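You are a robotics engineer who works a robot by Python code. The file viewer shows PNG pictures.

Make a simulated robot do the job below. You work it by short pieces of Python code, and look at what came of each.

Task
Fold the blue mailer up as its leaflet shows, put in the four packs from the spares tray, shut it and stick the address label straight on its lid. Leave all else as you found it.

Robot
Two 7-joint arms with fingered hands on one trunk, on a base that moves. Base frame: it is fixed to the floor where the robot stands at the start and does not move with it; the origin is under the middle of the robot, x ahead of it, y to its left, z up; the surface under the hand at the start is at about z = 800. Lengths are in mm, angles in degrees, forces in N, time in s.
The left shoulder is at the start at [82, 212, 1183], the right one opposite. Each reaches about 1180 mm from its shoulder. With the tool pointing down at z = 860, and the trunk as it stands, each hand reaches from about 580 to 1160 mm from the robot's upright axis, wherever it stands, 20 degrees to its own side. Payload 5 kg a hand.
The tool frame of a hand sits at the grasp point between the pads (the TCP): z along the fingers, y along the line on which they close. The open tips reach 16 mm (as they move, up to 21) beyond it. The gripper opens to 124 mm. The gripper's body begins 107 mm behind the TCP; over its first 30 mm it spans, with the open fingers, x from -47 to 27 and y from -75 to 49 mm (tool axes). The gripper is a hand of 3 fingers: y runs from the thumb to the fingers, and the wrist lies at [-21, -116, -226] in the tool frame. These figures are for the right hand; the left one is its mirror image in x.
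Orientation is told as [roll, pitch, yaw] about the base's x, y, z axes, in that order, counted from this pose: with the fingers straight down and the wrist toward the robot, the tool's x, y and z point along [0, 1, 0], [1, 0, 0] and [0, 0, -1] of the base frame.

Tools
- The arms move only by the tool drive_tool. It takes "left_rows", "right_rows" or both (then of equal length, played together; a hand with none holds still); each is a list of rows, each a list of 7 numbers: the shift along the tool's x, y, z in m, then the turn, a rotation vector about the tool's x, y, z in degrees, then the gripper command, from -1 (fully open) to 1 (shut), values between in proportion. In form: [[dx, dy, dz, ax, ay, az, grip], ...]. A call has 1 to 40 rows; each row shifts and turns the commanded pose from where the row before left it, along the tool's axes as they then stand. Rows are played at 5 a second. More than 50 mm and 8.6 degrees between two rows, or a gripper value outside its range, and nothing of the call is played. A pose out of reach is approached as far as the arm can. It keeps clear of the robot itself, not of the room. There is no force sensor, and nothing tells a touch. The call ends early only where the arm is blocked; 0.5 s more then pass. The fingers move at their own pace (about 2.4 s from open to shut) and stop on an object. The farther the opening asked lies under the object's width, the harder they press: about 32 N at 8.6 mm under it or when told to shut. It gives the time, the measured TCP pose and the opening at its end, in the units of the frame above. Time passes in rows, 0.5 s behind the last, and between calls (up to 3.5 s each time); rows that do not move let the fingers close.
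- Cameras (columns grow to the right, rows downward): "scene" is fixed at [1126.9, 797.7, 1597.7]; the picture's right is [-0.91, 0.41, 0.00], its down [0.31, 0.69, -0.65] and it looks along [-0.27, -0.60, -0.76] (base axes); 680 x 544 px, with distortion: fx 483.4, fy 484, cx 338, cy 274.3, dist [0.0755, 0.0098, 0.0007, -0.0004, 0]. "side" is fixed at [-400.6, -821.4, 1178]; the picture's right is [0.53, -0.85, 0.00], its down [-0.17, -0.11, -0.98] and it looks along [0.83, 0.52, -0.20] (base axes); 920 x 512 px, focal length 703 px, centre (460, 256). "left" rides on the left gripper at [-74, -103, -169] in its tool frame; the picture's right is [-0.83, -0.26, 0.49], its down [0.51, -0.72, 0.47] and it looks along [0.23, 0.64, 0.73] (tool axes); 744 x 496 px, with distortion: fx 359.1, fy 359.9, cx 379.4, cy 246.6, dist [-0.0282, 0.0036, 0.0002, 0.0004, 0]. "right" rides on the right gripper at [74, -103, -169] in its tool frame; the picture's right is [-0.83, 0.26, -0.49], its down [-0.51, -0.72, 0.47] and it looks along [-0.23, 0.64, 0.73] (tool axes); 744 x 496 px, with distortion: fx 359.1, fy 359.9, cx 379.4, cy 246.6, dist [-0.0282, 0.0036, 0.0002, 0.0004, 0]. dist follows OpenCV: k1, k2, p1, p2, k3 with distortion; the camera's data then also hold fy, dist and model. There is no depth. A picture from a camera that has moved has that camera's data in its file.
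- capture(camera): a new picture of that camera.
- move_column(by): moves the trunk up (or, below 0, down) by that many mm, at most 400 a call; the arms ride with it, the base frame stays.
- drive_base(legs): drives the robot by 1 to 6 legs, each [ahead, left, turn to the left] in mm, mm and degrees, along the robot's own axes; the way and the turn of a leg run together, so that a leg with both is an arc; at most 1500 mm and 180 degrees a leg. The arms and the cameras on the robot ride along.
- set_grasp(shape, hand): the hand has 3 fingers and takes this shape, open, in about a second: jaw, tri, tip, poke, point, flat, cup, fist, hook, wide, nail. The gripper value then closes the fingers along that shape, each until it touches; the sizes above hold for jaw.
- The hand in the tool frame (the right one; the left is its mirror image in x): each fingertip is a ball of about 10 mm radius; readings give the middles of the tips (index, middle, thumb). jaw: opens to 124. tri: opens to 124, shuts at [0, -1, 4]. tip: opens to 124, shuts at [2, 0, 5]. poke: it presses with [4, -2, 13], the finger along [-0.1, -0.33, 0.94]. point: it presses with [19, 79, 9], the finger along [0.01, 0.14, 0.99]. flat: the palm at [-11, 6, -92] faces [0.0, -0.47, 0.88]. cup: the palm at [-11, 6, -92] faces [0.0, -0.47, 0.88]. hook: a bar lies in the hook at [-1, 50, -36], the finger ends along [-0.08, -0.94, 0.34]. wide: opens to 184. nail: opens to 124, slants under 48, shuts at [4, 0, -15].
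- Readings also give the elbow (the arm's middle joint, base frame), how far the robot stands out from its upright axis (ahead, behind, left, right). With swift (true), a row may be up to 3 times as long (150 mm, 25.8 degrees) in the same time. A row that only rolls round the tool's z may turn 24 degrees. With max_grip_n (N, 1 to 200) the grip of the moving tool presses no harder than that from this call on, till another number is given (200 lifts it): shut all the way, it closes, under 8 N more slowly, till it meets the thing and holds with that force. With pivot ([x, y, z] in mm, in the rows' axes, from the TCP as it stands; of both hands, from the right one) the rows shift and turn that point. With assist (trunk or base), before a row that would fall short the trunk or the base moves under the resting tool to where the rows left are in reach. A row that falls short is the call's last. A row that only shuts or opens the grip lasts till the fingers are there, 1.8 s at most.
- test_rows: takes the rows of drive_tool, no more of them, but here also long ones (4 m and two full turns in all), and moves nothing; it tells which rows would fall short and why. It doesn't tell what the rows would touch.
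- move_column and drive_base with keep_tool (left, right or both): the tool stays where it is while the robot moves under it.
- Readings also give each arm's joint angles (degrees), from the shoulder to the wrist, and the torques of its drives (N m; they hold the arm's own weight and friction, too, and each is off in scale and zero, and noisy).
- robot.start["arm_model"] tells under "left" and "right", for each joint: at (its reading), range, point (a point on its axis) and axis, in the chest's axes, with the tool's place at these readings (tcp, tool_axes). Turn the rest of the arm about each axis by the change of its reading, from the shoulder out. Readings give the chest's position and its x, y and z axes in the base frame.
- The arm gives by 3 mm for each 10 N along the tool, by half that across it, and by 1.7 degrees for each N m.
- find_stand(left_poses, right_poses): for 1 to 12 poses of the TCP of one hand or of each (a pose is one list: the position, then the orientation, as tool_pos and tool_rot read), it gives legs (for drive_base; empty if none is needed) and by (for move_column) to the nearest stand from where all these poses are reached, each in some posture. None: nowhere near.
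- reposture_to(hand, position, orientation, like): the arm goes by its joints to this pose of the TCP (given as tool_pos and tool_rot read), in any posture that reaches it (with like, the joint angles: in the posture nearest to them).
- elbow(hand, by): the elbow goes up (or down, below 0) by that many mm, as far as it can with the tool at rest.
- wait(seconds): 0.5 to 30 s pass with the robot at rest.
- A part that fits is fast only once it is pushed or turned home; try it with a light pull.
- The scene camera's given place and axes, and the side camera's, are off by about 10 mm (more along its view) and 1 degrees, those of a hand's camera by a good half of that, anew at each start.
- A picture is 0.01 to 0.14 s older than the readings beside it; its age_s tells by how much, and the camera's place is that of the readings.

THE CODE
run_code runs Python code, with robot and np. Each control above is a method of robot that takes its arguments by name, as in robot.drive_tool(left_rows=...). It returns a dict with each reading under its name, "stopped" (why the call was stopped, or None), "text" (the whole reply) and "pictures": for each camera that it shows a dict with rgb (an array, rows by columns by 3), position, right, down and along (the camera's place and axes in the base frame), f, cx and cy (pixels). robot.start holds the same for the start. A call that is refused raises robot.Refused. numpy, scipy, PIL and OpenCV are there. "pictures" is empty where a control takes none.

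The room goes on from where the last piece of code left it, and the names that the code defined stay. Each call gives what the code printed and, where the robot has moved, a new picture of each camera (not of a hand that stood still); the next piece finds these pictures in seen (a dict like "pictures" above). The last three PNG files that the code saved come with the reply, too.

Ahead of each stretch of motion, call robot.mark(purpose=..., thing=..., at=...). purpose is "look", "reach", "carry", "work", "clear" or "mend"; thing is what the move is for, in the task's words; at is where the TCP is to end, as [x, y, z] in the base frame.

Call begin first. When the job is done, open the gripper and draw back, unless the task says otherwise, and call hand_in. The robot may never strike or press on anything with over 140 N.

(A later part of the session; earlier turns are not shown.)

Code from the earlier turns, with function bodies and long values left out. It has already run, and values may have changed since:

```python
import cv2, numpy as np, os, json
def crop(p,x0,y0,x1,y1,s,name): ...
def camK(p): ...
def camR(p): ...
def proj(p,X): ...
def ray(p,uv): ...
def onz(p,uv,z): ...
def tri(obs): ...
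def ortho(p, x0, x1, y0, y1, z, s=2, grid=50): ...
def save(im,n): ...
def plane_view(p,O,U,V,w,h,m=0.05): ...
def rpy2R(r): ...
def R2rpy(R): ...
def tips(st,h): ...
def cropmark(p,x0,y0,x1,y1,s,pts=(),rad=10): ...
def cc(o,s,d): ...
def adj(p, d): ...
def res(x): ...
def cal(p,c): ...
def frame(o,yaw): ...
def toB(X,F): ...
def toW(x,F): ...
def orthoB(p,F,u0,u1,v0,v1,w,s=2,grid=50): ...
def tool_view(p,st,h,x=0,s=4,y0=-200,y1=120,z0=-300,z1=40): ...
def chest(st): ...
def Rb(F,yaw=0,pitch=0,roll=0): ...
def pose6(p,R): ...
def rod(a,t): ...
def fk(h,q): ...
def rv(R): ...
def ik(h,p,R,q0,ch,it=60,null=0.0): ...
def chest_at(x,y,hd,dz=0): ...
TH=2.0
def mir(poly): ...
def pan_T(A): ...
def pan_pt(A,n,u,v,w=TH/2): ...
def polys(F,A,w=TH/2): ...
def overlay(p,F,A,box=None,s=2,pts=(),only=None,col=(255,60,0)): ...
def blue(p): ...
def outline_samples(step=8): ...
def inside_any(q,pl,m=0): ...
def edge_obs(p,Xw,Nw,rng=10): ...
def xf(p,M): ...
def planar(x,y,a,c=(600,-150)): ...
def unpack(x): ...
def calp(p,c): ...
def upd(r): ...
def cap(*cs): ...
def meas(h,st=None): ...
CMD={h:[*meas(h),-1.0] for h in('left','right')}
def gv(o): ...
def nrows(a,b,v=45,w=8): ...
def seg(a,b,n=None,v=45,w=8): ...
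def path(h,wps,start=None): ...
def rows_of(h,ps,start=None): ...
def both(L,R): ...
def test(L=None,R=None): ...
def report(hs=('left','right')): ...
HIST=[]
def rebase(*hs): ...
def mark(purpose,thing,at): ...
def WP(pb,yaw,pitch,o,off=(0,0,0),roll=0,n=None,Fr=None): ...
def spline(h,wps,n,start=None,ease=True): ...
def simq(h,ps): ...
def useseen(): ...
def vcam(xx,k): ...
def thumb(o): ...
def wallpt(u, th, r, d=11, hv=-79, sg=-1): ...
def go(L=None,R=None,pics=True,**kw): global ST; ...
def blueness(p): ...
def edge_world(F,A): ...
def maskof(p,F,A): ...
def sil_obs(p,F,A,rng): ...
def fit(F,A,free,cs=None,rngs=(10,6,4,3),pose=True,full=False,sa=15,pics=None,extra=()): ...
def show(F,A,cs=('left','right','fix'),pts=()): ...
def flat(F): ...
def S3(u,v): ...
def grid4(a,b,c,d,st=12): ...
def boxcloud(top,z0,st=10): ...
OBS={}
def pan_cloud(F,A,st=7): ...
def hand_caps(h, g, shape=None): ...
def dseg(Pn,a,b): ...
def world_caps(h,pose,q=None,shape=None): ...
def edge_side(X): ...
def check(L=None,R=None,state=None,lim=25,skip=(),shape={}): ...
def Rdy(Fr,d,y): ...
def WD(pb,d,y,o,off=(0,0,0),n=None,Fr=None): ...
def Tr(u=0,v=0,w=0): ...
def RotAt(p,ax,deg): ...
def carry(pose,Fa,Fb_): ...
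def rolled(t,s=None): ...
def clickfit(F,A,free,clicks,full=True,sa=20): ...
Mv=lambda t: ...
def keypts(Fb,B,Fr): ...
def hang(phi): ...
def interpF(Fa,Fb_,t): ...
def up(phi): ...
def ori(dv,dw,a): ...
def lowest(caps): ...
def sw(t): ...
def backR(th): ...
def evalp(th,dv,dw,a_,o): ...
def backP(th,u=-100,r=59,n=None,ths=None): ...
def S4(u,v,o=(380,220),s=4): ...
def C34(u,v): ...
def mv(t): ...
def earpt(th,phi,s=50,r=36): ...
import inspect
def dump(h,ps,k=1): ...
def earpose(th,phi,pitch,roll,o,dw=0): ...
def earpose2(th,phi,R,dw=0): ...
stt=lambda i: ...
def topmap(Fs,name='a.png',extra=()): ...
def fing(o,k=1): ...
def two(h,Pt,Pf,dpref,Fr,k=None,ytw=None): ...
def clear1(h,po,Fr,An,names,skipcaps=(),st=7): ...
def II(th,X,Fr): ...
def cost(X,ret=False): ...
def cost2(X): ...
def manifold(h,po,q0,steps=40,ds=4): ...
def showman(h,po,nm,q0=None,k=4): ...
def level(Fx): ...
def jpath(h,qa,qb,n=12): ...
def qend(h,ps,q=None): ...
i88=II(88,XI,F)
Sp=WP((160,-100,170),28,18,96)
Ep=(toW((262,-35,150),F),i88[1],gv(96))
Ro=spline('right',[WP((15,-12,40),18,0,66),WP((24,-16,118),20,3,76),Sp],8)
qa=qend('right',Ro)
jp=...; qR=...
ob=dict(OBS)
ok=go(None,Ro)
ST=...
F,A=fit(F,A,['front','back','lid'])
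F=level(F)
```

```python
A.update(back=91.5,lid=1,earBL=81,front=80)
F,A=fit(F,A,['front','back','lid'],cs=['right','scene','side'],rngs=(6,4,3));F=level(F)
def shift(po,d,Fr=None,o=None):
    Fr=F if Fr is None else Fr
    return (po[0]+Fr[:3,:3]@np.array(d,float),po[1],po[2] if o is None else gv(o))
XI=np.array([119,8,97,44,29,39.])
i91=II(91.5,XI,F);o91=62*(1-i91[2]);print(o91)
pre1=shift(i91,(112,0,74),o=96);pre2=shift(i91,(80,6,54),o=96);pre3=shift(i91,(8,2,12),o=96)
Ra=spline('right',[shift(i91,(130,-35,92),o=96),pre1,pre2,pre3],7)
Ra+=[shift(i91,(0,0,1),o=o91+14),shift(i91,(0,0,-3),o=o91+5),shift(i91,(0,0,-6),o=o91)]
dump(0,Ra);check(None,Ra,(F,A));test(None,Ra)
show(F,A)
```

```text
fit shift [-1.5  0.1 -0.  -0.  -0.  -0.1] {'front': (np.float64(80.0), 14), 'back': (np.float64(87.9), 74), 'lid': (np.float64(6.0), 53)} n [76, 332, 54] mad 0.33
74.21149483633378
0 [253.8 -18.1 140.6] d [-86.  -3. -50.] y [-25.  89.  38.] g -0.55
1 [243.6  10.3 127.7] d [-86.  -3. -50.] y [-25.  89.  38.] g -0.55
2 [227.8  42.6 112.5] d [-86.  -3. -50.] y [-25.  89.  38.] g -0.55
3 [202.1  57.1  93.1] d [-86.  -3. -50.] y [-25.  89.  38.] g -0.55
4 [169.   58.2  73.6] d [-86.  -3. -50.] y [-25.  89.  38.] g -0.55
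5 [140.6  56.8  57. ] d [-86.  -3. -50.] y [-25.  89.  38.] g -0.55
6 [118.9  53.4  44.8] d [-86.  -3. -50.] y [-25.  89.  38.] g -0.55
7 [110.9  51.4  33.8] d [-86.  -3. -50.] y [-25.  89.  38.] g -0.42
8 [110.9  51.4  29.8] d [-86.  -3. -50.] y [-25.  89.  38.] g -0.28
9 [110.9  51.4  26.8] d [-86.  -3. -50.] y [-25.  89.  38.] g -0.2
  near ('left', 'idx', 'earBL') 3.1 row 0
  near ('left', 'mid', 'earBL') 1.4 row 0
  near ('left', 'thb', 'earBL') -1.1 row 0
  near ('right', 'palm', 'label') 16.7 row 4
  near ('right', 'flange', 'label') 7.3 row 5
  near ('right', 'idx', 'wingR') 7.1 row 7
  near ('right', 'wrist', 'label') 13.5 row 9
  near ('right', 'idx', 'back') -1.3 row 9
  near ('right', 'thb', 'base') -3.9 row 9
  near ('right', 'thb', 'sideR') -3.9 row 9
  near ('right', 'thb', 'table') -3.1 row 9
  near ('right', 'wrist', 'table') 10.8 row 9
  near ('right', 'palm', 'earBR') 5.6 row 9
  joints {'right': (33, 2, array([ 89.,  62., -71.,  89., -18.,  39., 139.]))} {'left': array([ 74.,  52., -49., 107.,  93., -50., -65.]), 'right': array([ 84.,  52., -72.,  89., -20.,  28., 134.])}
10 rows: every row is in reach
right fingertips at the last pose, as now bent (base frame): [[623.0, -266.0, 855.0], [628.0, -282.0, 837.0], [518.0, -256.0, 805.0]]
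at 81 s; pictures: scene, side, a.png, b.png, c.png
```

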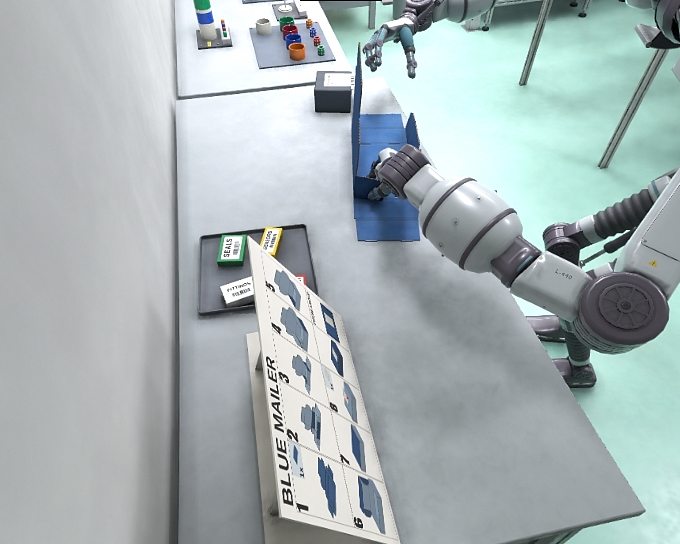

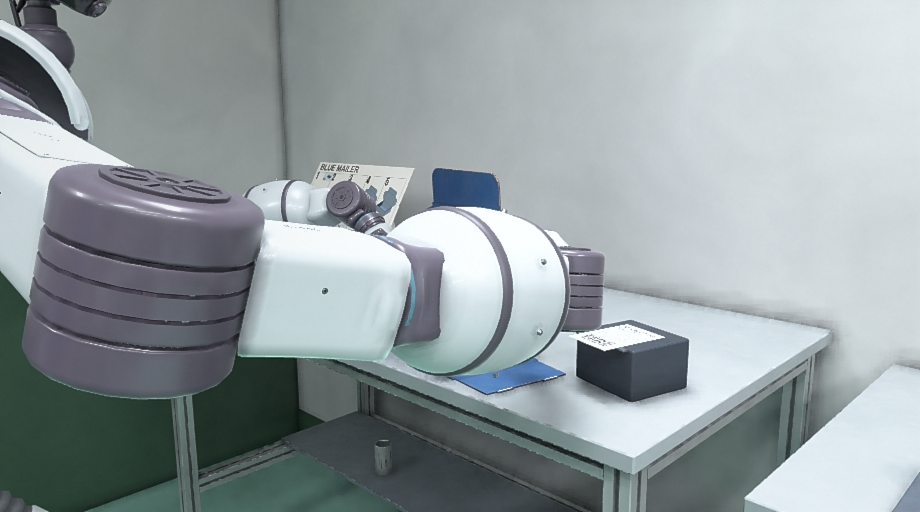

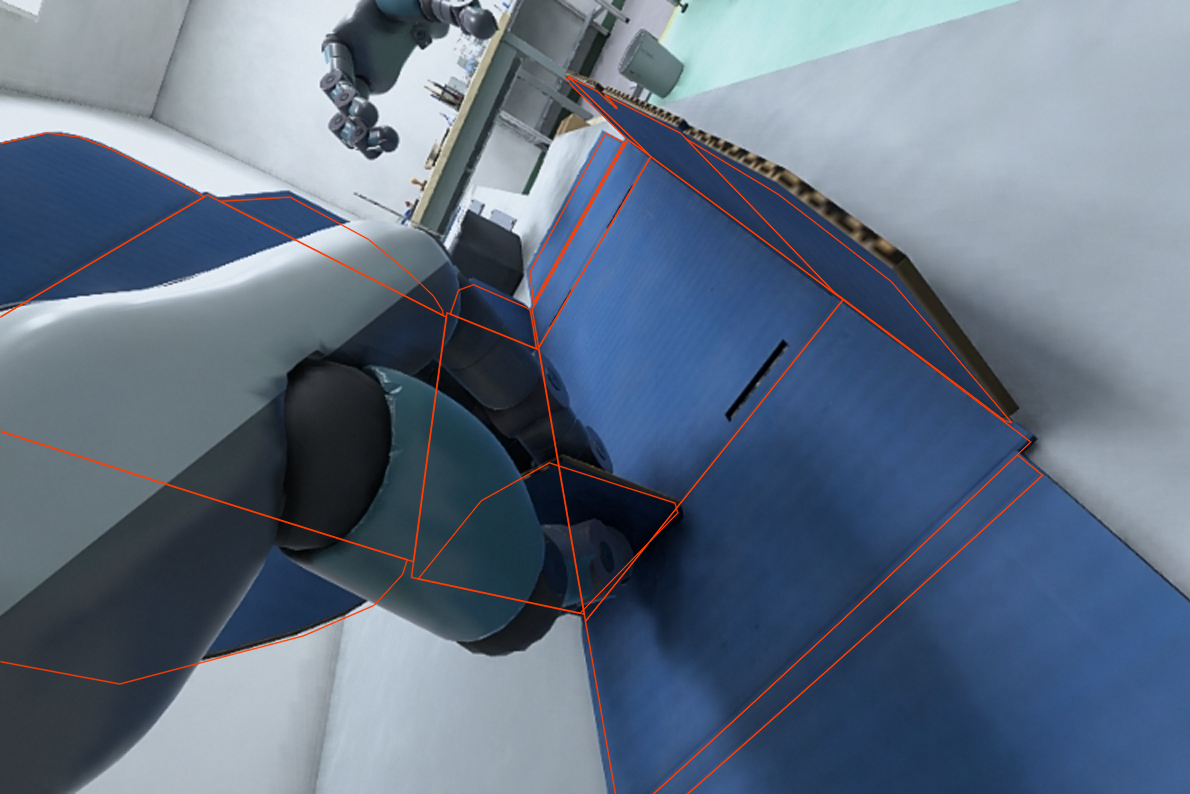

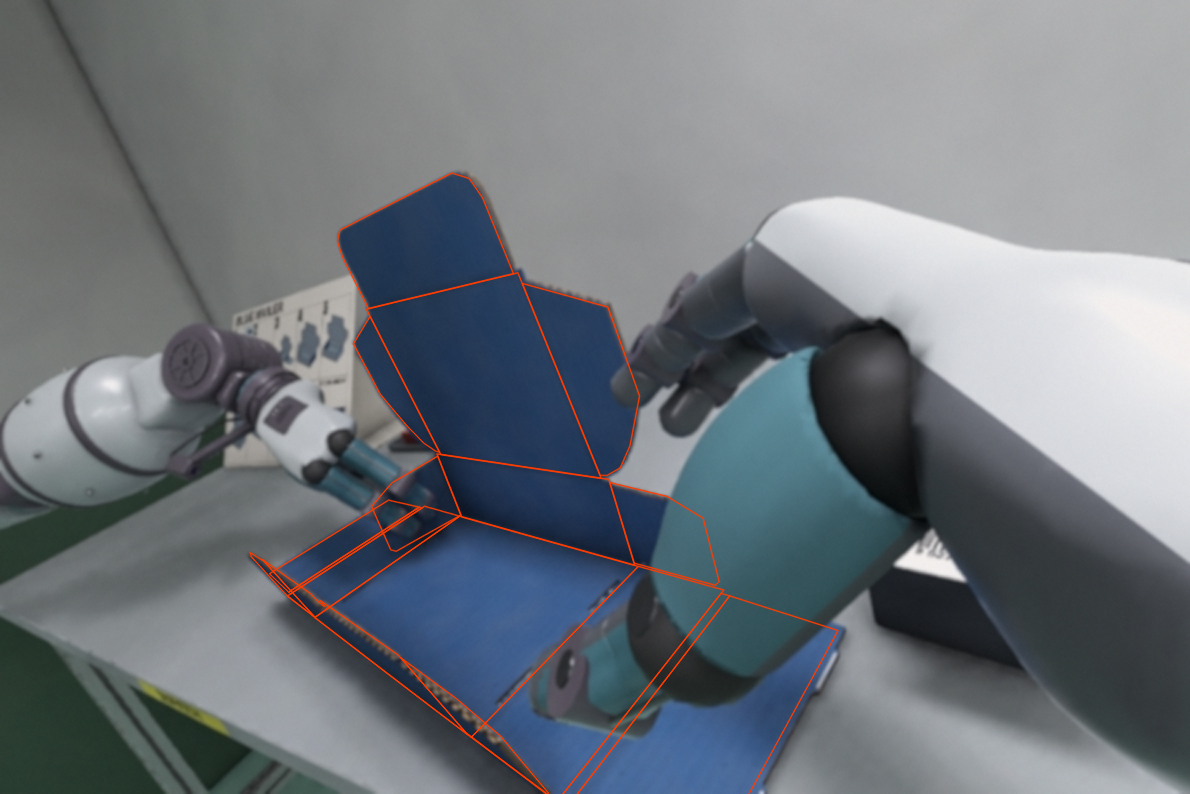

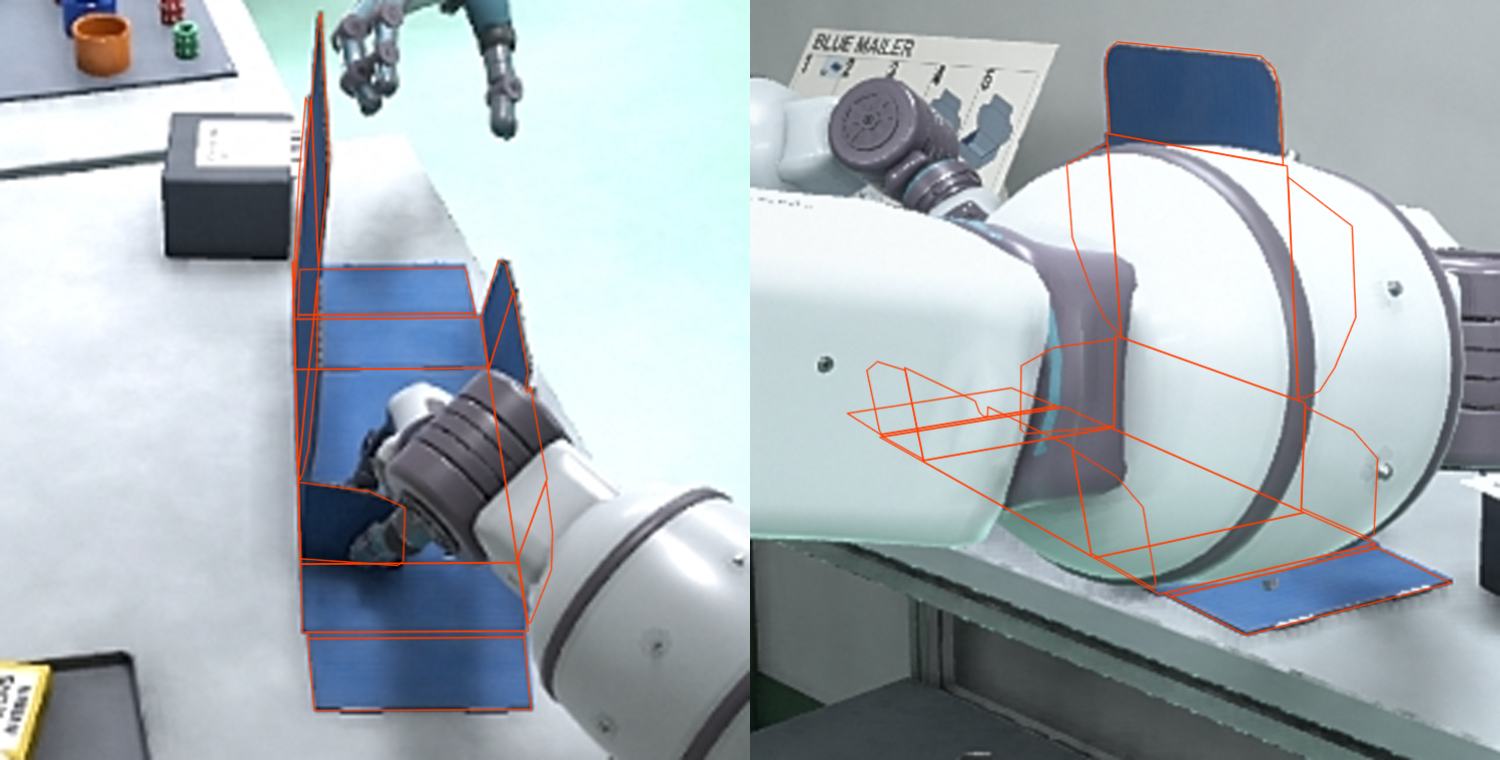

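```python
XI=np.array([119,4,97,44,33,40.])
i88=II(88,XI,F);o88=62*(1-i88[2]);print(o88)
Rst=II(88,np.array([119,4,97,44,42,40.]),F)[1]
def P3(d,Rr,o): return (shift(i88,d)[0],Rr,gv(o))
Ra=spline('right',[P3((122,-32,105),Rst,104),P3((92,-4,90),Rst,104),P3((50,0,54),Rst,104),P3((6,0,14),i88[1],100)],7)
Ra+=[shift(i88,(0,0,2),o=o88+14),shift(i88,(0,0,-3),o=o88+5),shift(i88,(0,0,-7),o=o88)]
check(None,Ra,(F,A),lim=30)
def midpose(th,phi,s,r,yaw,pitch,roll,o,gap=11):
    Ts=pan_T({'back':th,'earBL':phi})['earBL'];M=(Ts@[-119-s,79+r,TH/2+gap,1])[:3]
    return WP(M,yaw,pitch,o,off=fing(o,1)*[-1,1,1],roll=roll)
cur=tuple(CMD['left'])
Lo=[(cur[0]+[0,0,3],cur[1],gv(12)),(cur[0]+F[:3,:3]@[-4,-4,6],cur[1],gv(24)),(cur[0]+F[:3,:3]@[-12,-8,8],cur[1],gv(34))]
sw=[(88,66),(88,48),(88,30),(88,14),(88,4)]
for i,(th,ph) in enumerate(sw): Lo.append(midpose(th,ph,58,38,-90+3*i,14+i,26+2.5*i,34))
ov=[94,101,108,115,122,129,135,140]
ss=[58,58,58,62,76,100,130,160];Lv=[midpose(min(t,124),2,s,38+max(0,s-70)*0.5,-78,18,37+min(i,3),34) for i,(t,s) in enumerate(zip(ov,ss))]
Rv=[shift(II(t,XI,F),(0,0,-7)) for t in ov]
LL=Lo+Lv;RR_=[Ra[-1]]*len(Lo)+Rv
sts=[(88,80),(88,76),(88,66)]+sw+[(t,2) for t in ov]
dump(0,LL);print([round(62*(1-p[2])) for p in Rv]);print([nrows(a,b,49,8.5) for a,b in zip([cur]+LL,LL)])
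sv=list(CMD['right']);CMD['right']=list(Ra[-1])
check(LL,RR_,lambda i:(F,dict(A,back=sts[i][0],earBL=sts[i][1],lid=6+max(0,sts[i][0]-90)*0.15)));CMD['right']=sv
```

```text
80.14213546254153
  near ('left', 'idx', 'earBL') 3.1 row 0
  near ('left', 'mid', 'earBL') 1.4 row 0
  near ('left', 'thb', 'earBL') -1.1 row 0
  near ('right', 'palm', 'wingR') 7.6 row 6
  near ('right', 'idx', 'wingR') 5.5 row 7
  near ('right', 'flange', 'label') 20.1 row 9
  near ('right', 'wrist', 'label') 22.5 row 9
  near ('right', 'thb', 'base') -4.8 row 9
  near ('right', 'thb', 'sideR') -4.8 row 9
  near ('right', 'thb', 'table') -4.1 row 9
  near ('right', 'idx', 'back') 2.3 row 9
  near ('right', 'wrist', 'table') 23.3 row 9
  near ('right', 'palm', 'earBR') 7.0 row 9
  joints {'right': (18, 3, array([ 98.,  63., -80.,  97., -36.,  25., 154.]))} {'left': array([ 74.,  52., -49., 107.,  93., -50., -65.]), 'right': array([ 84.,  53., -72.,  92., -29.,  25., 142.])}
0 [-124.8   32.8   29.1] d [ 27.  37. -89.] y [ 96. -17.  22.] g 0.81
1 [-128.8   28.8   32.1] d [ 27.  37. -89.] y [ 96. -17.  22.] g 0.61
2 [-136.8   24.8   34.1] d [ 27.  37. -89.] y [ 96. -17.  22.] g 0.45
3 [-159.3    9.4   32.1] d [ 24.  43. -87.] y [ 97. -11.  22.] g 0.45
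4 [-175.7   15.6   30.9] d [ 23.  47. -85.] y [97. -7. 23.] g 0.45
5 [-189.    26.9   29.5] d [ 22.  52. -82.] y [97. -4. 24.] g 0.45
6 [-197.2   40.2   28.1] d [ 21.  57. -80.] y [97. -1. 24.] g 0.45
7 [-199.9   49.4   26.9] d [ 19.  61. -77.] y [97.  2. 25.] g 0.45
8 [-200.4   47.6   25.2] d [ 18.  62. -76.] y [97.  2. 25.] g 0.45
9 [-200.5   43.5   22.9] d [ 18.  64. -75.] y [97.  1. 24.] g 0.45
10 [-200.5   39.6   20. ] d [ 18.  65. -74.] y [97.  1. 24.] g 0.45
11 [-204.6   36.    16.6] d [ 18.  66. -73.] y [97.  0. 24.] g 0.45
12 [-218.6   30.6   15.3] d [ 18.  66. -73.] y [97.  0. 24.] g 0.45
13 [-242.5   22.3   23.6] d [ 18.  66. -73.] y [97.  0. 24.] g 0.45
14 [-272.5   13.    35.4] d [ 18.  66. -73.] y [97.  0. 24.] g 0.45
15 [-302.5    3.8   47.3] d [ 18.  66. -73.] y [97.  0. 24.] g 0.45
[76, 71, 65, 59, 53, 47, 42, 38]
[1, 1, 1, 1, 1, 1, 1, 1, 1, 1, 1, 1, 1, 1, 1, 1]
  near ('left', 'thb', 'earBL') 4.1 row 0
  near ('right', 'idx', 'wingR') 7.6 row 0
  near ('right', 'thb', 'sideR') -4.8 row 0
  near ('right', 'thb', 'base') -4.8 row 0
  near ('right', 'thb', 'table') -4.1 row 0
  near ('right', 'palm', 'earBR') 7.0 row 0
  near ('right', 'flange', 'label') 20.1 row 0
  near ('right', 'wrist', 'label') 22.5 row 0
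  near ('right', 'wrist', 'table') 20.5 row 11
  near ('left', 'mid', 'earBL') 1.5 row 12
  near ('left', 'thb', 'innerL') -4.3 row 12
  near ('left', 'thb', 'table') -3.8 row 12
  near ('left', 'idx', 'sideL') 2.5 row 12
  near ('left', 'idx', 'table') 3.9 row 12
  near ('left', 'idx', 'spineL') 3.4 row 12
  near ('left', 'idx', 'innerL') 7.2 row 12
  near ('right', 'idx', 'back') -3.4 row 14
  near ('right', 'mid', 'back') -3.5 row 15
  near ('right', 'mid', 'earBR') 7.4 row 15
  joints {'left': (25, 15, array([ 56.,  78., -42., 119., 101., -20., -78.])), 'right': (33, 0, array([ 86.,  54., -75.,  92., -24.,  24., 139.]))} {'left': array([ 56.,  78., -42., 119., 101., -20., -78.]), 'right': array([ 84.,  54., -72.,  93., -28.,  29., 128.])}
at 81 s; pictures: none, as the robot has not moved
```

```python
mark('reach','blue mailer: right end of the back wall',Ra[-1][0])
go(None,Ra,max_grip_n=40)
```

```text
t 83.0
left B [-124.1   29.6   27.7] err [ 0.7 -3.1  1.6] rot [ 0.4  0.1 -0.1] open 2.6 q [74.4, 51.7, -49.0, 107.1, 92.8, -50.2, -65.3] elbow [-609. -326.  158.]
   tips [[-119.2, 24.1, 22.4], [-116.1, 43.3, 31.5], [-135.4, 33.4, 22.0]] tool [[-6.9, 4.5, 3.9], [14.6, 6.1, 4.0], [0.2, -12.7, 3.4]] tq [27.69, 8.7, 11.68, 1.96, 1.04, 0.7, -0.72]
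right B [113.3  51.5  29. ] err [2.6 0.7 3.6] rot [-0.6 -0.3  0.4] open 82.1 q [85.2, 53.5, -72.9, 91.9, -28.7, 25.1, 143.2] elbow [ 535. -424.  200.]
   tips [[93.1, 93.8, 49.1], [104.9, 104.0, 31.0], [119.7, 2.2, 14.9]] tool [[7.6, 50.2, 4.9], [-16.3, 50.4, 4.8], [6.7, -51.1, 3.4]] tq [27.71, 9.57, 13.65, 5.34, -0.44, -0.84, -0.5]
at 83 s; pictures: scene, right, side
```

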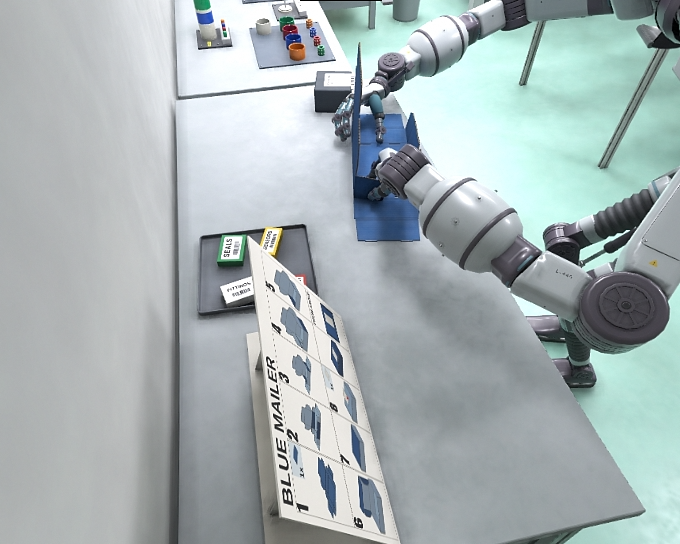

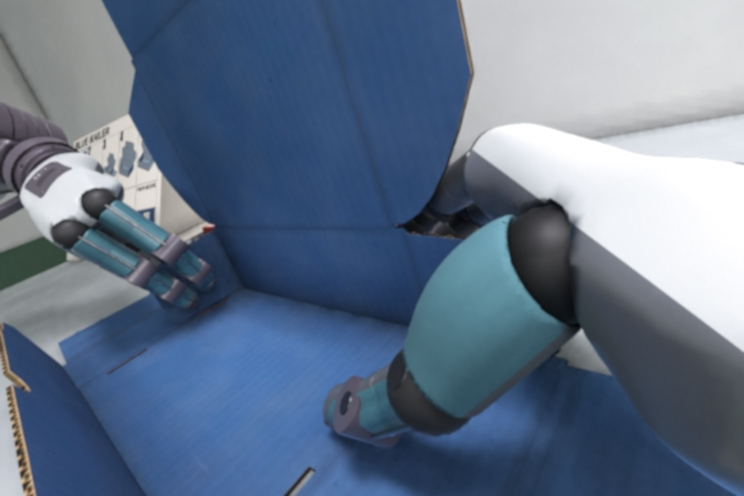

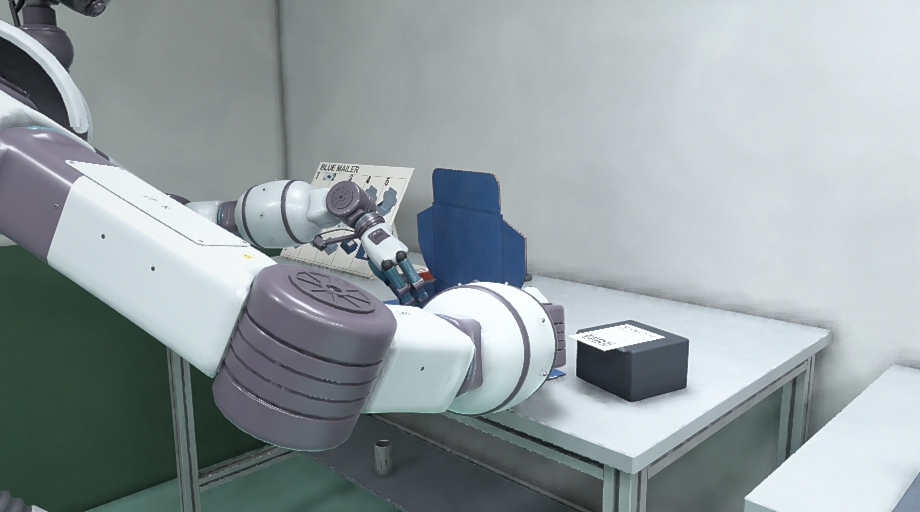

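```python
cap()
F,A=fit(F,A,['front','back','lid'],rngs=(6,4,3));F=level(F)
show(F,A);report()
```

```text
fit shift [-1.3 -0.1 -0.  -0.   0.   0.1] {'front': (np.float64(80.0), 46), 'back': (np.float64(87.7), 67), 'lid': (np.float64(6.7), 49)} n [304, 63, 57, 59] mad 0.49
left B [-122.8   29.9   27.7] err [ 0.7 -3.1  1.6] rot [ 0.4  0.1 -0.1] open 2.6 q [74.4, 51.7, -49.0, 107.1, 92.8, -50.2, -65.3] elbow [-608. -325.  158.]
   tips [[-117.9, 24.3, 22.4], [-114.8, 43.5, 31.5], [-134.0, 33.6, 22.0]] tool [[-6.9, 4.5, 3.9], [14.6, 6.1, 4.0], [0.2, -12.7, 3.4]] tq [27.69, 8.7, 11.68, 1.96, 1.04, 0.7, -0.72]
right B [114.6  51.5  29. ] err [2.6 0.7 3.6] rot [-0.6 -0.3  0.4] open 82.1 q [85.2, 53.5, -72.9, 91.9, -28.7, 25.1, 143.2] elbow [ 536. -425.  200.]
   tips [[94.5, 93.8, 49.1], [106.3, 104.0, 31.0], [121.0, 2.2, 14.9]] tool [[7.6, 50.2, 4.9], [-16.3, 50.4, 4.8], [6.7, -51.1, 3.4]] tq [27.71, 9.57, 13.65, 5.34, -0.44, -0.84, -0.5]
at 83 s; pictures: a.png, b.png, c.png
```

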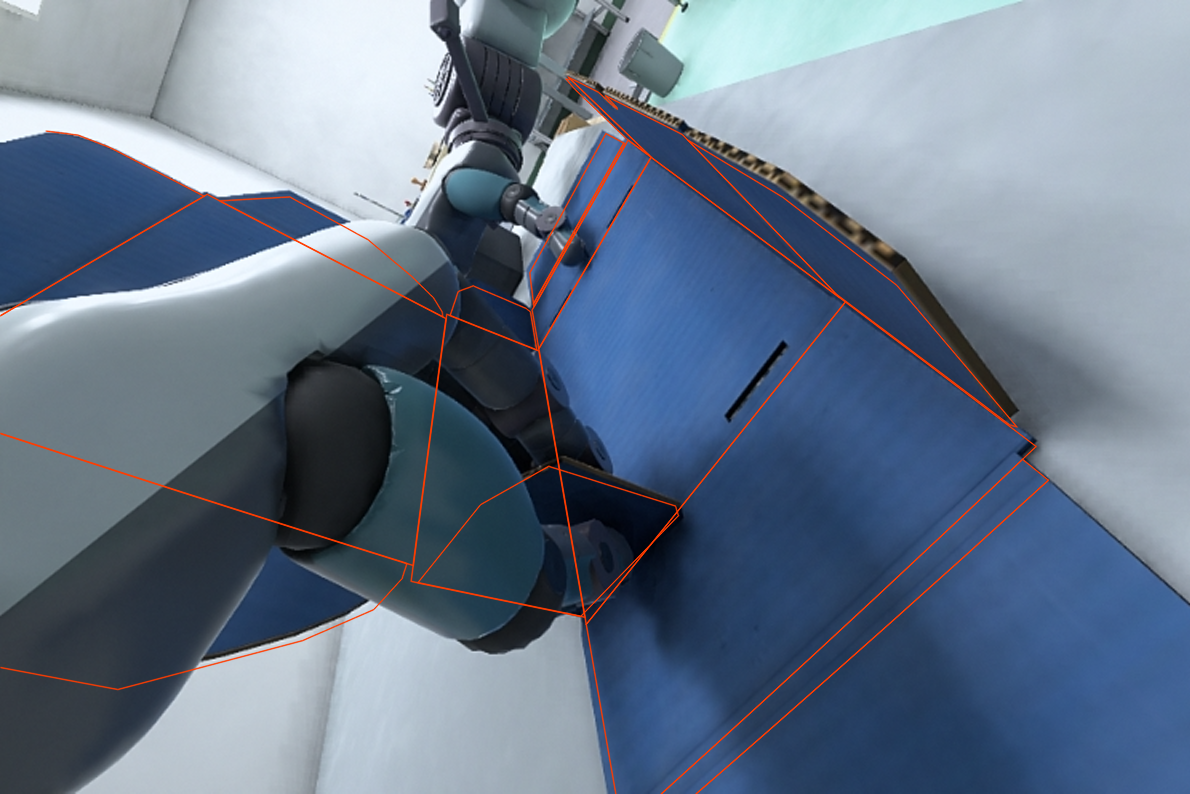

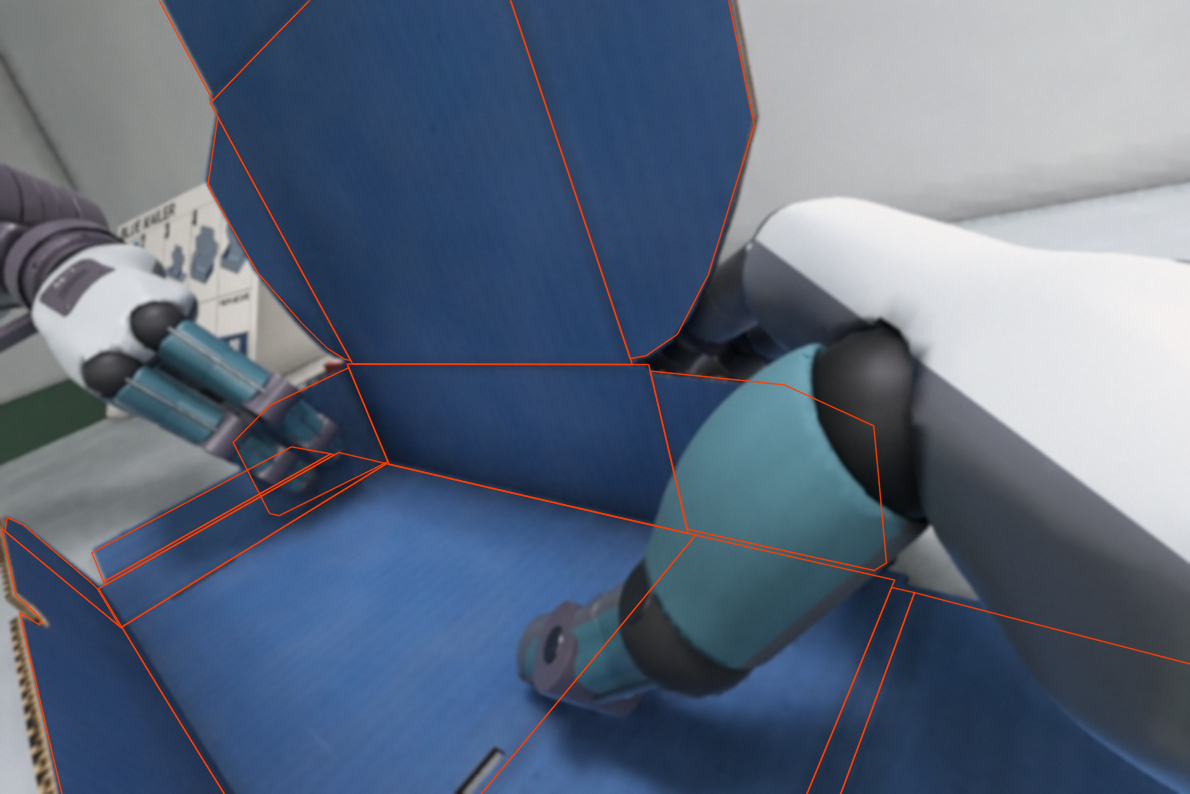

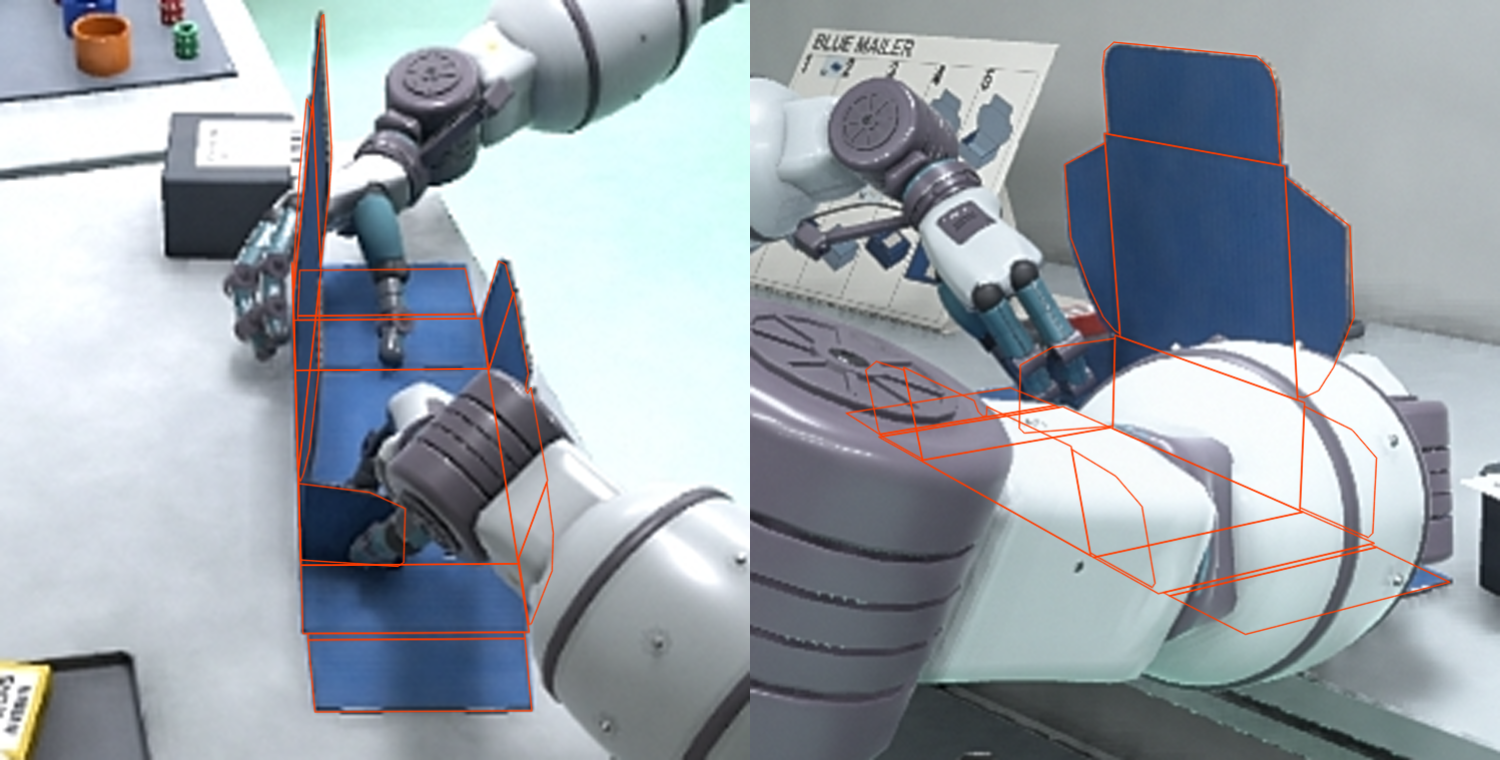

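```python
F=F@Tr(1,0,0)
cur=tuple(CMD['left'])
Lo=[(cur[0]+[0,0,3],cur[1],gv(12)),(cur[0]+F[:3,:3]@[-4,-4,7],cur[1],gv(24)),(cur[0]+F[:3,:3]@[-13,-9,11],cur[1],gv(34))]
sw=[(87,66),(87,48),(87,30),(87,14),(87,4)]
for i,(th,ph) in enumerate(sw): Lo.append(midpose(th,ph,59,44,-90+3*i,14,26+2.5*i,34))
Rh=[shift(II(90,XI,F),(0,0,-9))]
sts=[(88,80),(88,76),(88,66)]+sw
check(Lo,Rh,lambda i:(F,dict(A,back=sts[i][0],earBL=sts[i][1])))
mark('work','blue mailer: hold the ear flat for pressing the back wall over',Lo[-1][0])
go(Lo,Rh)
```

```text
near ('left', 'thb', 'earBL') 3.9 row 0
  near ('right', 'thb', 'sideR') -6.4 row 0
  near ('right', 'thb', 'table') -6.1 row 0
  near ('right', 'thb', 'base') -6.4 row 0
  near ('right', 'flange', 'label') 20.9 row 0
  near ('right', 'wrist', 'label') 22.9 row 0
  near ('right', 'wrist', 'table') 21.0 row 0
  near ('right', 'idx', 'wingR') 5.3 row 3
  near ('right', 'idx', 'back') -0.1 row 3
  near ('right', 'palm', 'earBR') 5.8 row 3
  near ('left', 'mid', 'earBL') 1.7 row 4
  joints {'left': (28, 7, array([ 67.,  61., -46., 116.,  70., -35., -47.])), 'right': (31, 0, array([ 84.,  53., -71.,  92., -28.,  25., 141.]))} {'left': array([ 67.,  61., -46., 116.,  70., -35., -47.]), 'right': array([ 84.,  53., -71.,  92., -28.,  25., 141.])}
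t 85.8
left B [-199.5   46.1   35. ] err [ 1.3 -3.1  0.3] rot [-0.  -0.  -0.4] open 32.5 q [66.0, 60.9, -45.0, 116.1, 69.7, -35.2, -47.5] elbow [-660. -383.  181.]
   tips [[-171.6, 44.0, 31.4], [-176.4, 62.9, 45.6], [-226.6, 47.1, 26.0]] tool [[-8.3, 26.5, 5.0], [15.8, 25.7, 4.7], [-0.1, -28.2, 4.4]] tq [26.01, 14.0, 14.79, 2.58, 0.44, 2.06, -0.86]
right B [112.5  51.4  24.9] err [1.9 1.5 1.2] rot [-0.2  0.1 -0.2] open 53.1 q [83.7, 53.1, -71.4, 91.9, -28.2, 24.8, 141.3] elbow [ 531. -429.  192.]
   tips [[95.5, 83.5, 41.8], [107.8, 92.1, 22.8], [115.5, 17.9, 13.4]] tool [[7.4, 39.1, 4.9], [-16.7, 37.1, 5.0], [4.2, -35.1, 3.9]] tq [29.2, 12.34, 13.94, 6.6, -0.21, 0.56, -0.18]
at 86 s; pictures: scene, right, left, side
```

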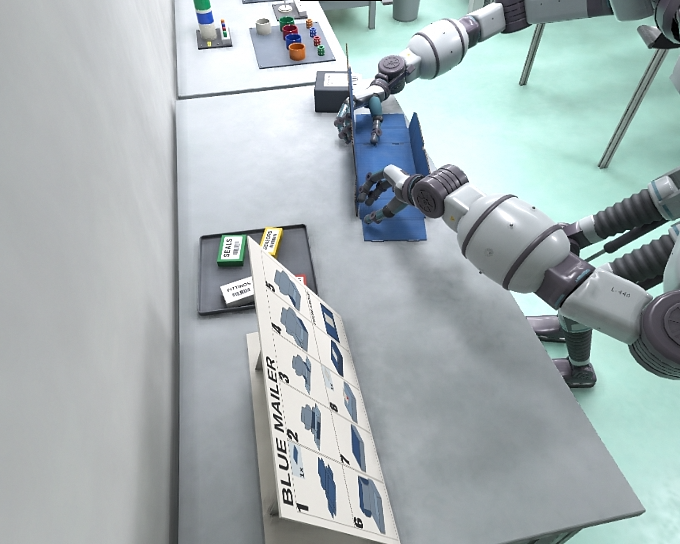

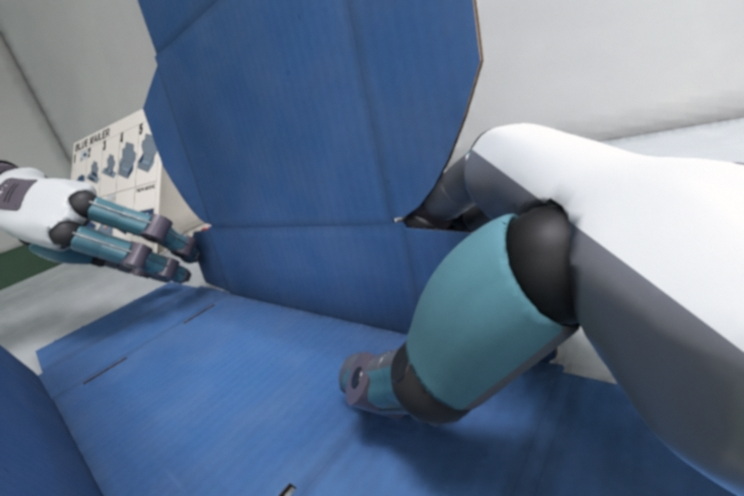

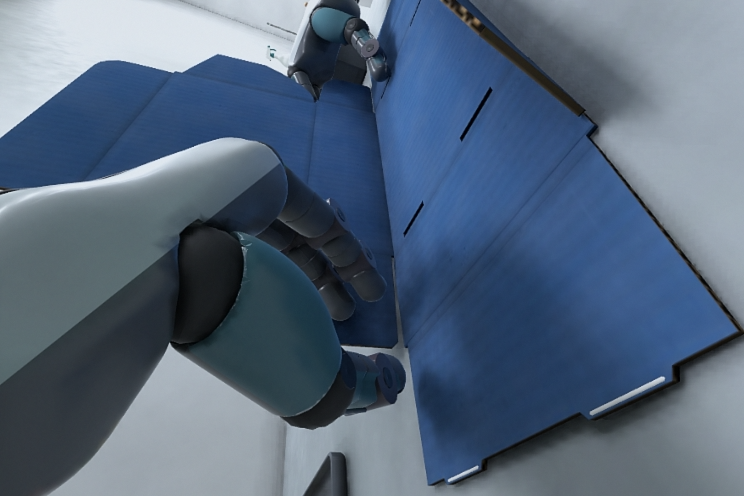

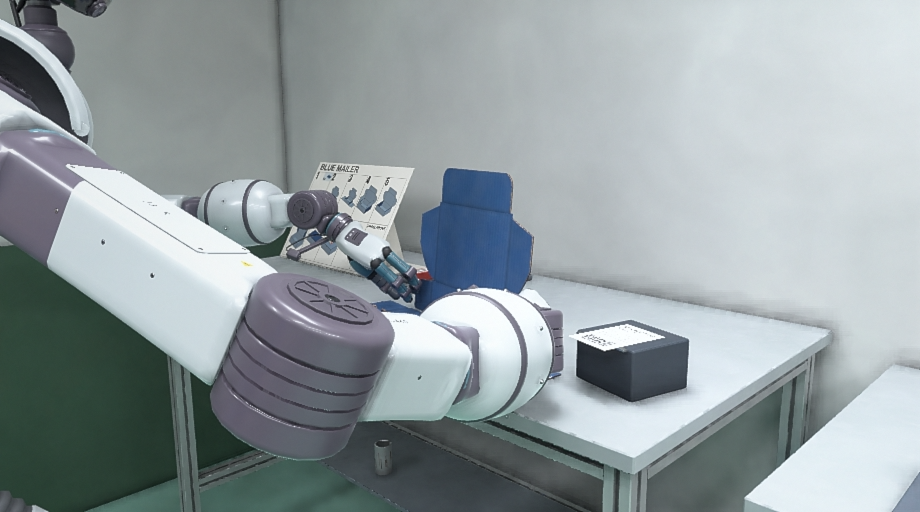

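```python
useseen()
A.update(earBL=4)
F,A=fit(F,A,['front','back','lid'],rngs=(10,6,4,3));F=level(F)
show(F,A);report()
```

```text
fit shift [ -0.  -11.8   0.   -0.    0.    0.2] {'front': (np.float64(80.6), 26), 'back': (np.float64(85.0), 12), 'lid': (np.float64(-0.7), 18)} n [137, 72, 46, 46] mad 0.78
left B [-199.3   58.6   35. ] err [ 1.3 -3.1  0.3] rot [-0.  -0.  -0.4] open 32.5 q [66.0, 60.9, -45.0, 116.1, 69.7, -35.2, -47.5] elbow [-662. -369.  181.]
   tips [[-171.4, 56.5, 31.4], [-176.0, 75.4, 45.6], [-226.3, 59.8, 26.0]] tool [[-8.3, 26.5, 5.0], [15.8, 25.7, 4.7], [-0.1, -28.2, 4.4]] tq [26.01, 14.0, 14.79, 2.58, 0.44, 2.06, -0.86]
right B [112.8  62.7  24.9] err [1.9 1.5 1.2] rot [-0.2  0.1 -0.2] open 53.1 q [83.7, 53.1, -71.4, 91.9, -28.2, 24.8, 141.3] elbow [ 530. -420.  192.]
   tips [[95.9, 95.0, 41.8], [108.3, 103.4, 22.8], [115.7, 29.2, 13.4]] tool [[7.4, 39.1, 4.9], [-16.7, 37.1, 5.0], [4.2, -35.1, 3.9]] tq [29.2, 12.34, 13.94, 6.6, -0.21, 0.56, -0.18]
at 86 s; pictures: a.png, b.png, c.png
```

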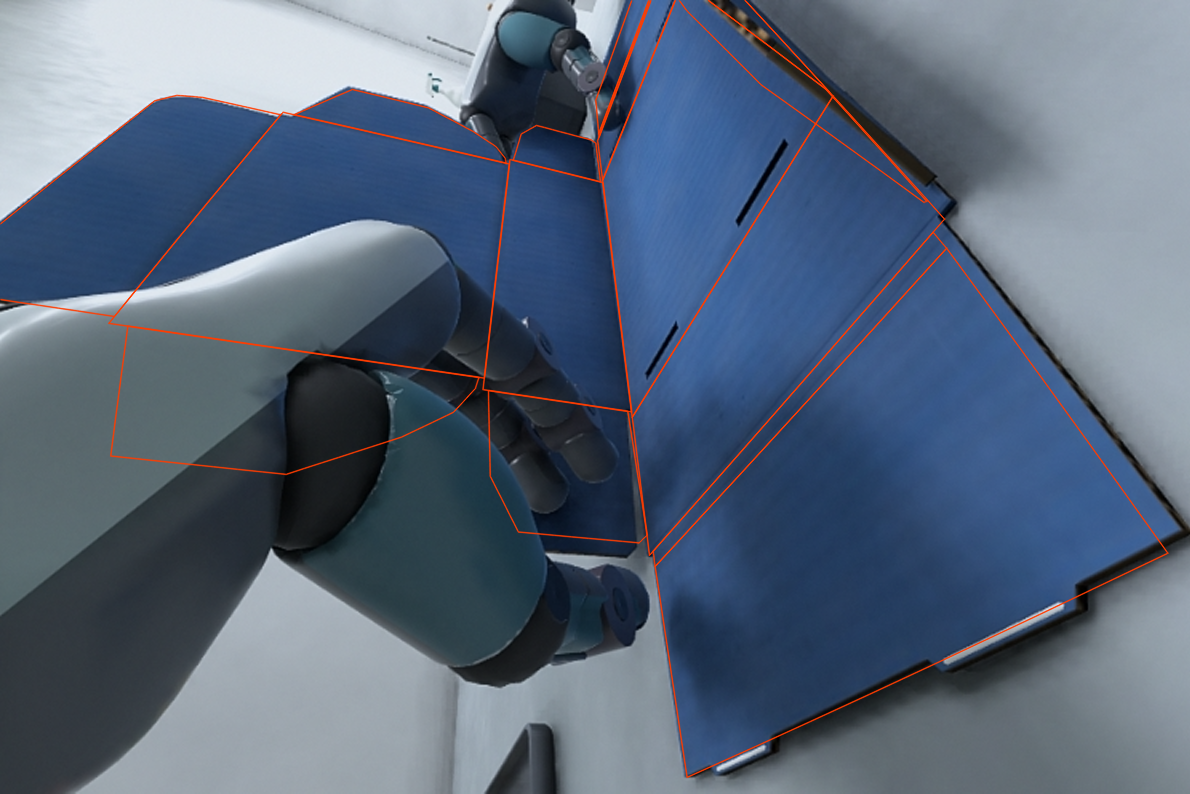

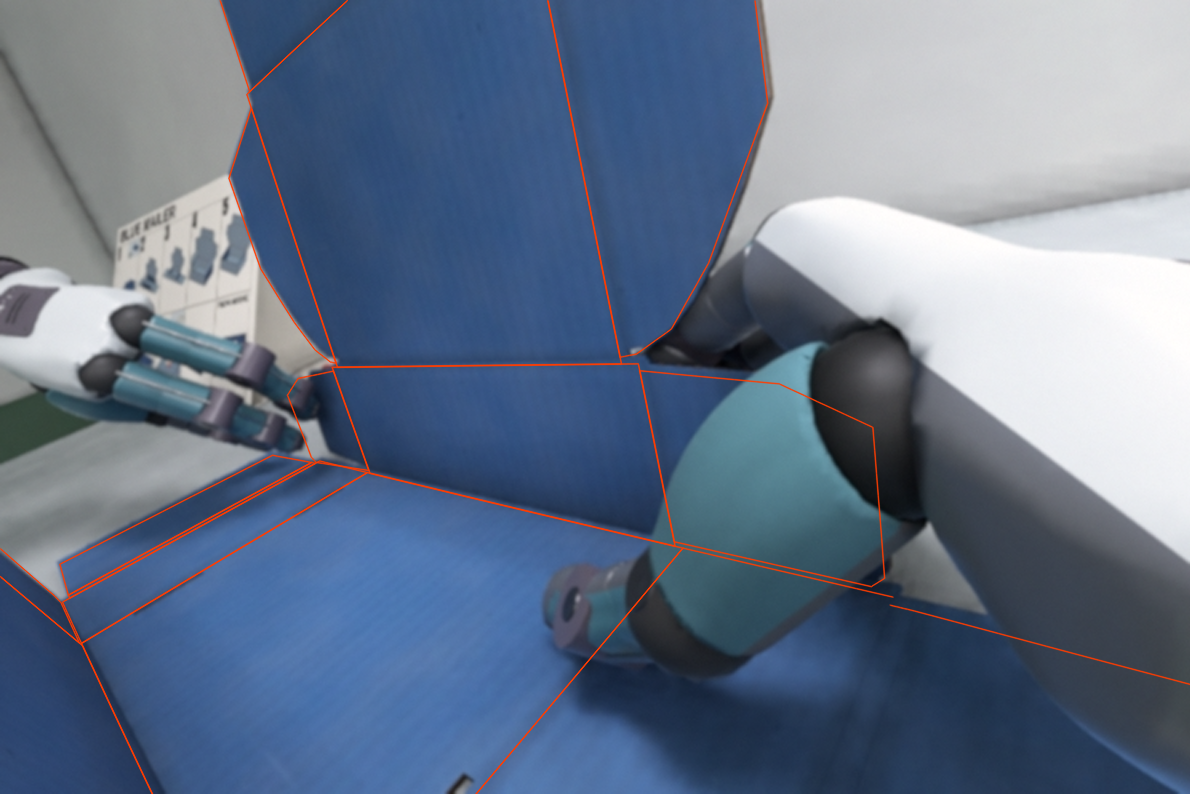

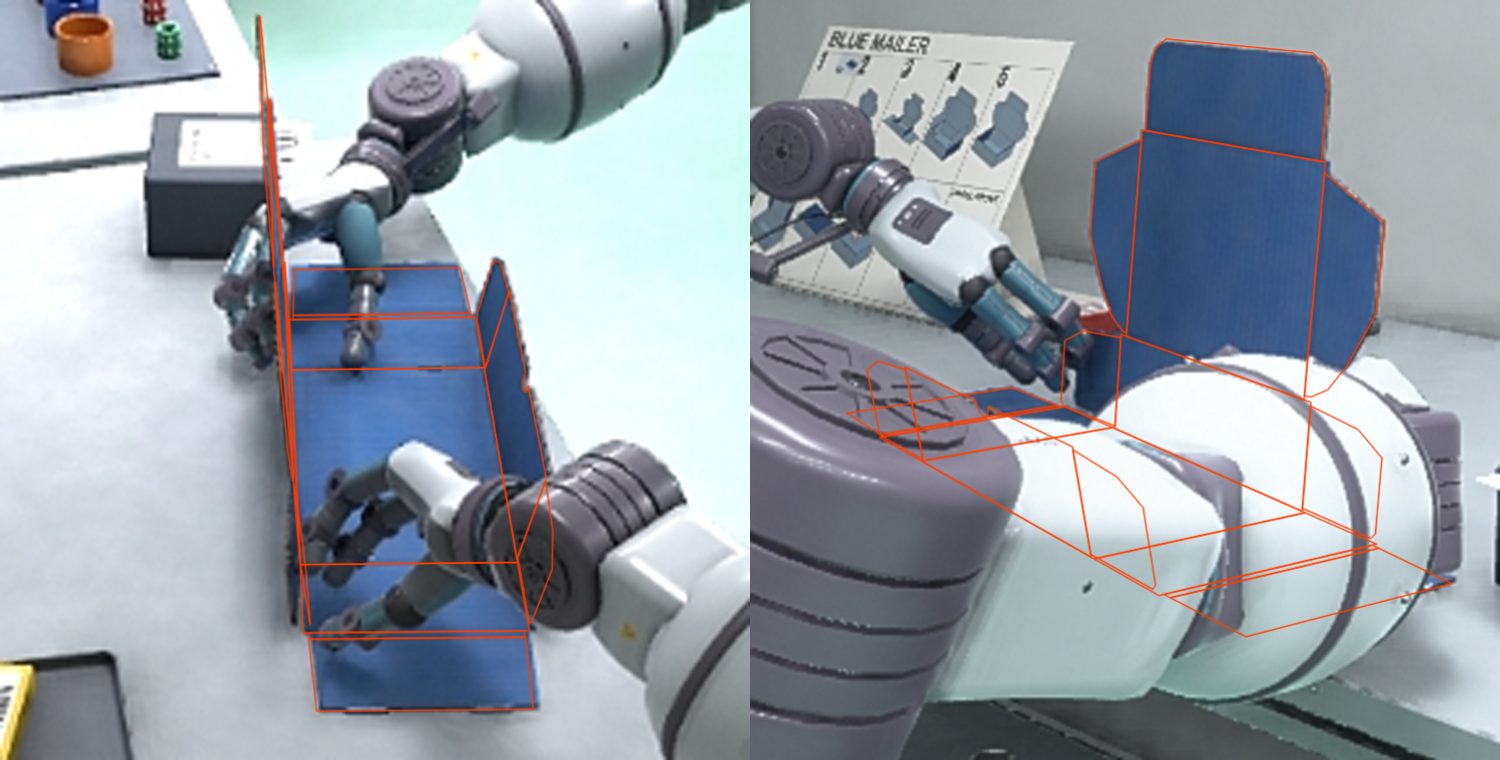

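```python
print(62*(1-CMD['right'][2]),[round(62*(1-p[2]),1) for p in Ra]);print(ST['text'])
for s in HIST[-8:]: print(s['t'],s['right_opening'],s['right_fingertips'])
print(toB(CMD['right'][0],F))
```

```text
78.74530348432825 [98.9, 102.8, 104.0, 104.0, 103.8, 101.6, 100.0, 94.1, 85.1, 80.1]
t: 85.8
left_tool_pos: [696.7, 17.0, 836.9]
left_tool_rot: [36.8, -11.3, -111.7]
left_opening: 32.5
left_shape: jaw
left_fingertips: [[-8.3, 26.5, 5.0], [15.8, 25.7, 4.7], [-0.1, -28.2, 4.4]]
left_joint angles: [66.0, 60.9, -45.0, 116.1, 69.7, -35.2, -47.5]
left_joint torques: [26.01, 14.0, 14.79, 2.58, 0.44, 2.06, -0.86]
left_elbow: [502.3, 615.7, 982.9]
right_tool_pos: [569.7, -268.1, 826.8]
right_tool_rot: [54.1, -20.9, -10.3]
right_opening: 53.1
right_shape: jaw
right_fingertips: [[7.4, 39.1, 4.9], [-16.7, 37.1, 5.0], [4.2, -35.1, 3.9]]
right_joint angles: [83.7, 53.1, -71.4, 91.9, -28.2, 24.8, 141.3]
right_joint torques: [29.2, 12.34, 13.94, 6.6, -0.21, 0.56, -0.18]
right_elbow: [-43.0, -444.7, 994.4]
left joints allow a turn about the tool's z of: [220.0, -210.0]
right joints allow a turn about the tool's z of: [50.0, -340.0]
trunk travel left (down, up): [-371.0, 192.0]
robot x, y, heading: [-36.0, 221.8, -31.7]
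stands out: [857.0, 279.0, 712.0, 663.0]
chest position: [22.4, 188.2, 1188.1]
chest axes: [[0.7288, -0.4444, -0.5209], [0.5206, 0.8538, 0.0], [0.4448, -0.2712, 0.8536]]
61.4 80.6 [[9.7, 49.4, 4.6], [-15.2, 52.2, 4.6], [0.0, -50.7, 4.0]]
64.6 71.0 [[8.2, 44.8, 5.4], [-15.8, 44.7, 4.2], [0.3, -47.2, 3.4]]
67.0 67.4 [[8.3, 42.8, 4.9], [-16.6, 43.2, 5.3], [-0.6, -45.0, 3.5]]
68.9 68.9 [[8.3, 45.2, 4.9], [-16.2, 45.8, 4.9], [-3.4, -44.1, 3.3]]
72.1 93.3 [[8.5, 56.8, 5.6], [-15.3, 57.0, 4.6], [-0.3, -57.4, 3.1]]
80.5 93.4 [[8.7, 58.0, 4.8], [-16.2, 58.1, 4.3], [-0.3, -57.4, 3.1]]
83.0 82.1 [[7.6, 50.2, 4.9], [-16.3, 50.4, 4.8], [6.7, -51.1, 3.4]]
85.8 53.1 [[7.4, 39.1, 4.9], [-16.7, 37.1, 5.0], [4.2, -35.1, 3.9]]
[110.9  61.3  23.7]
at 86 s; pictures: none, as the robot has not moved
```

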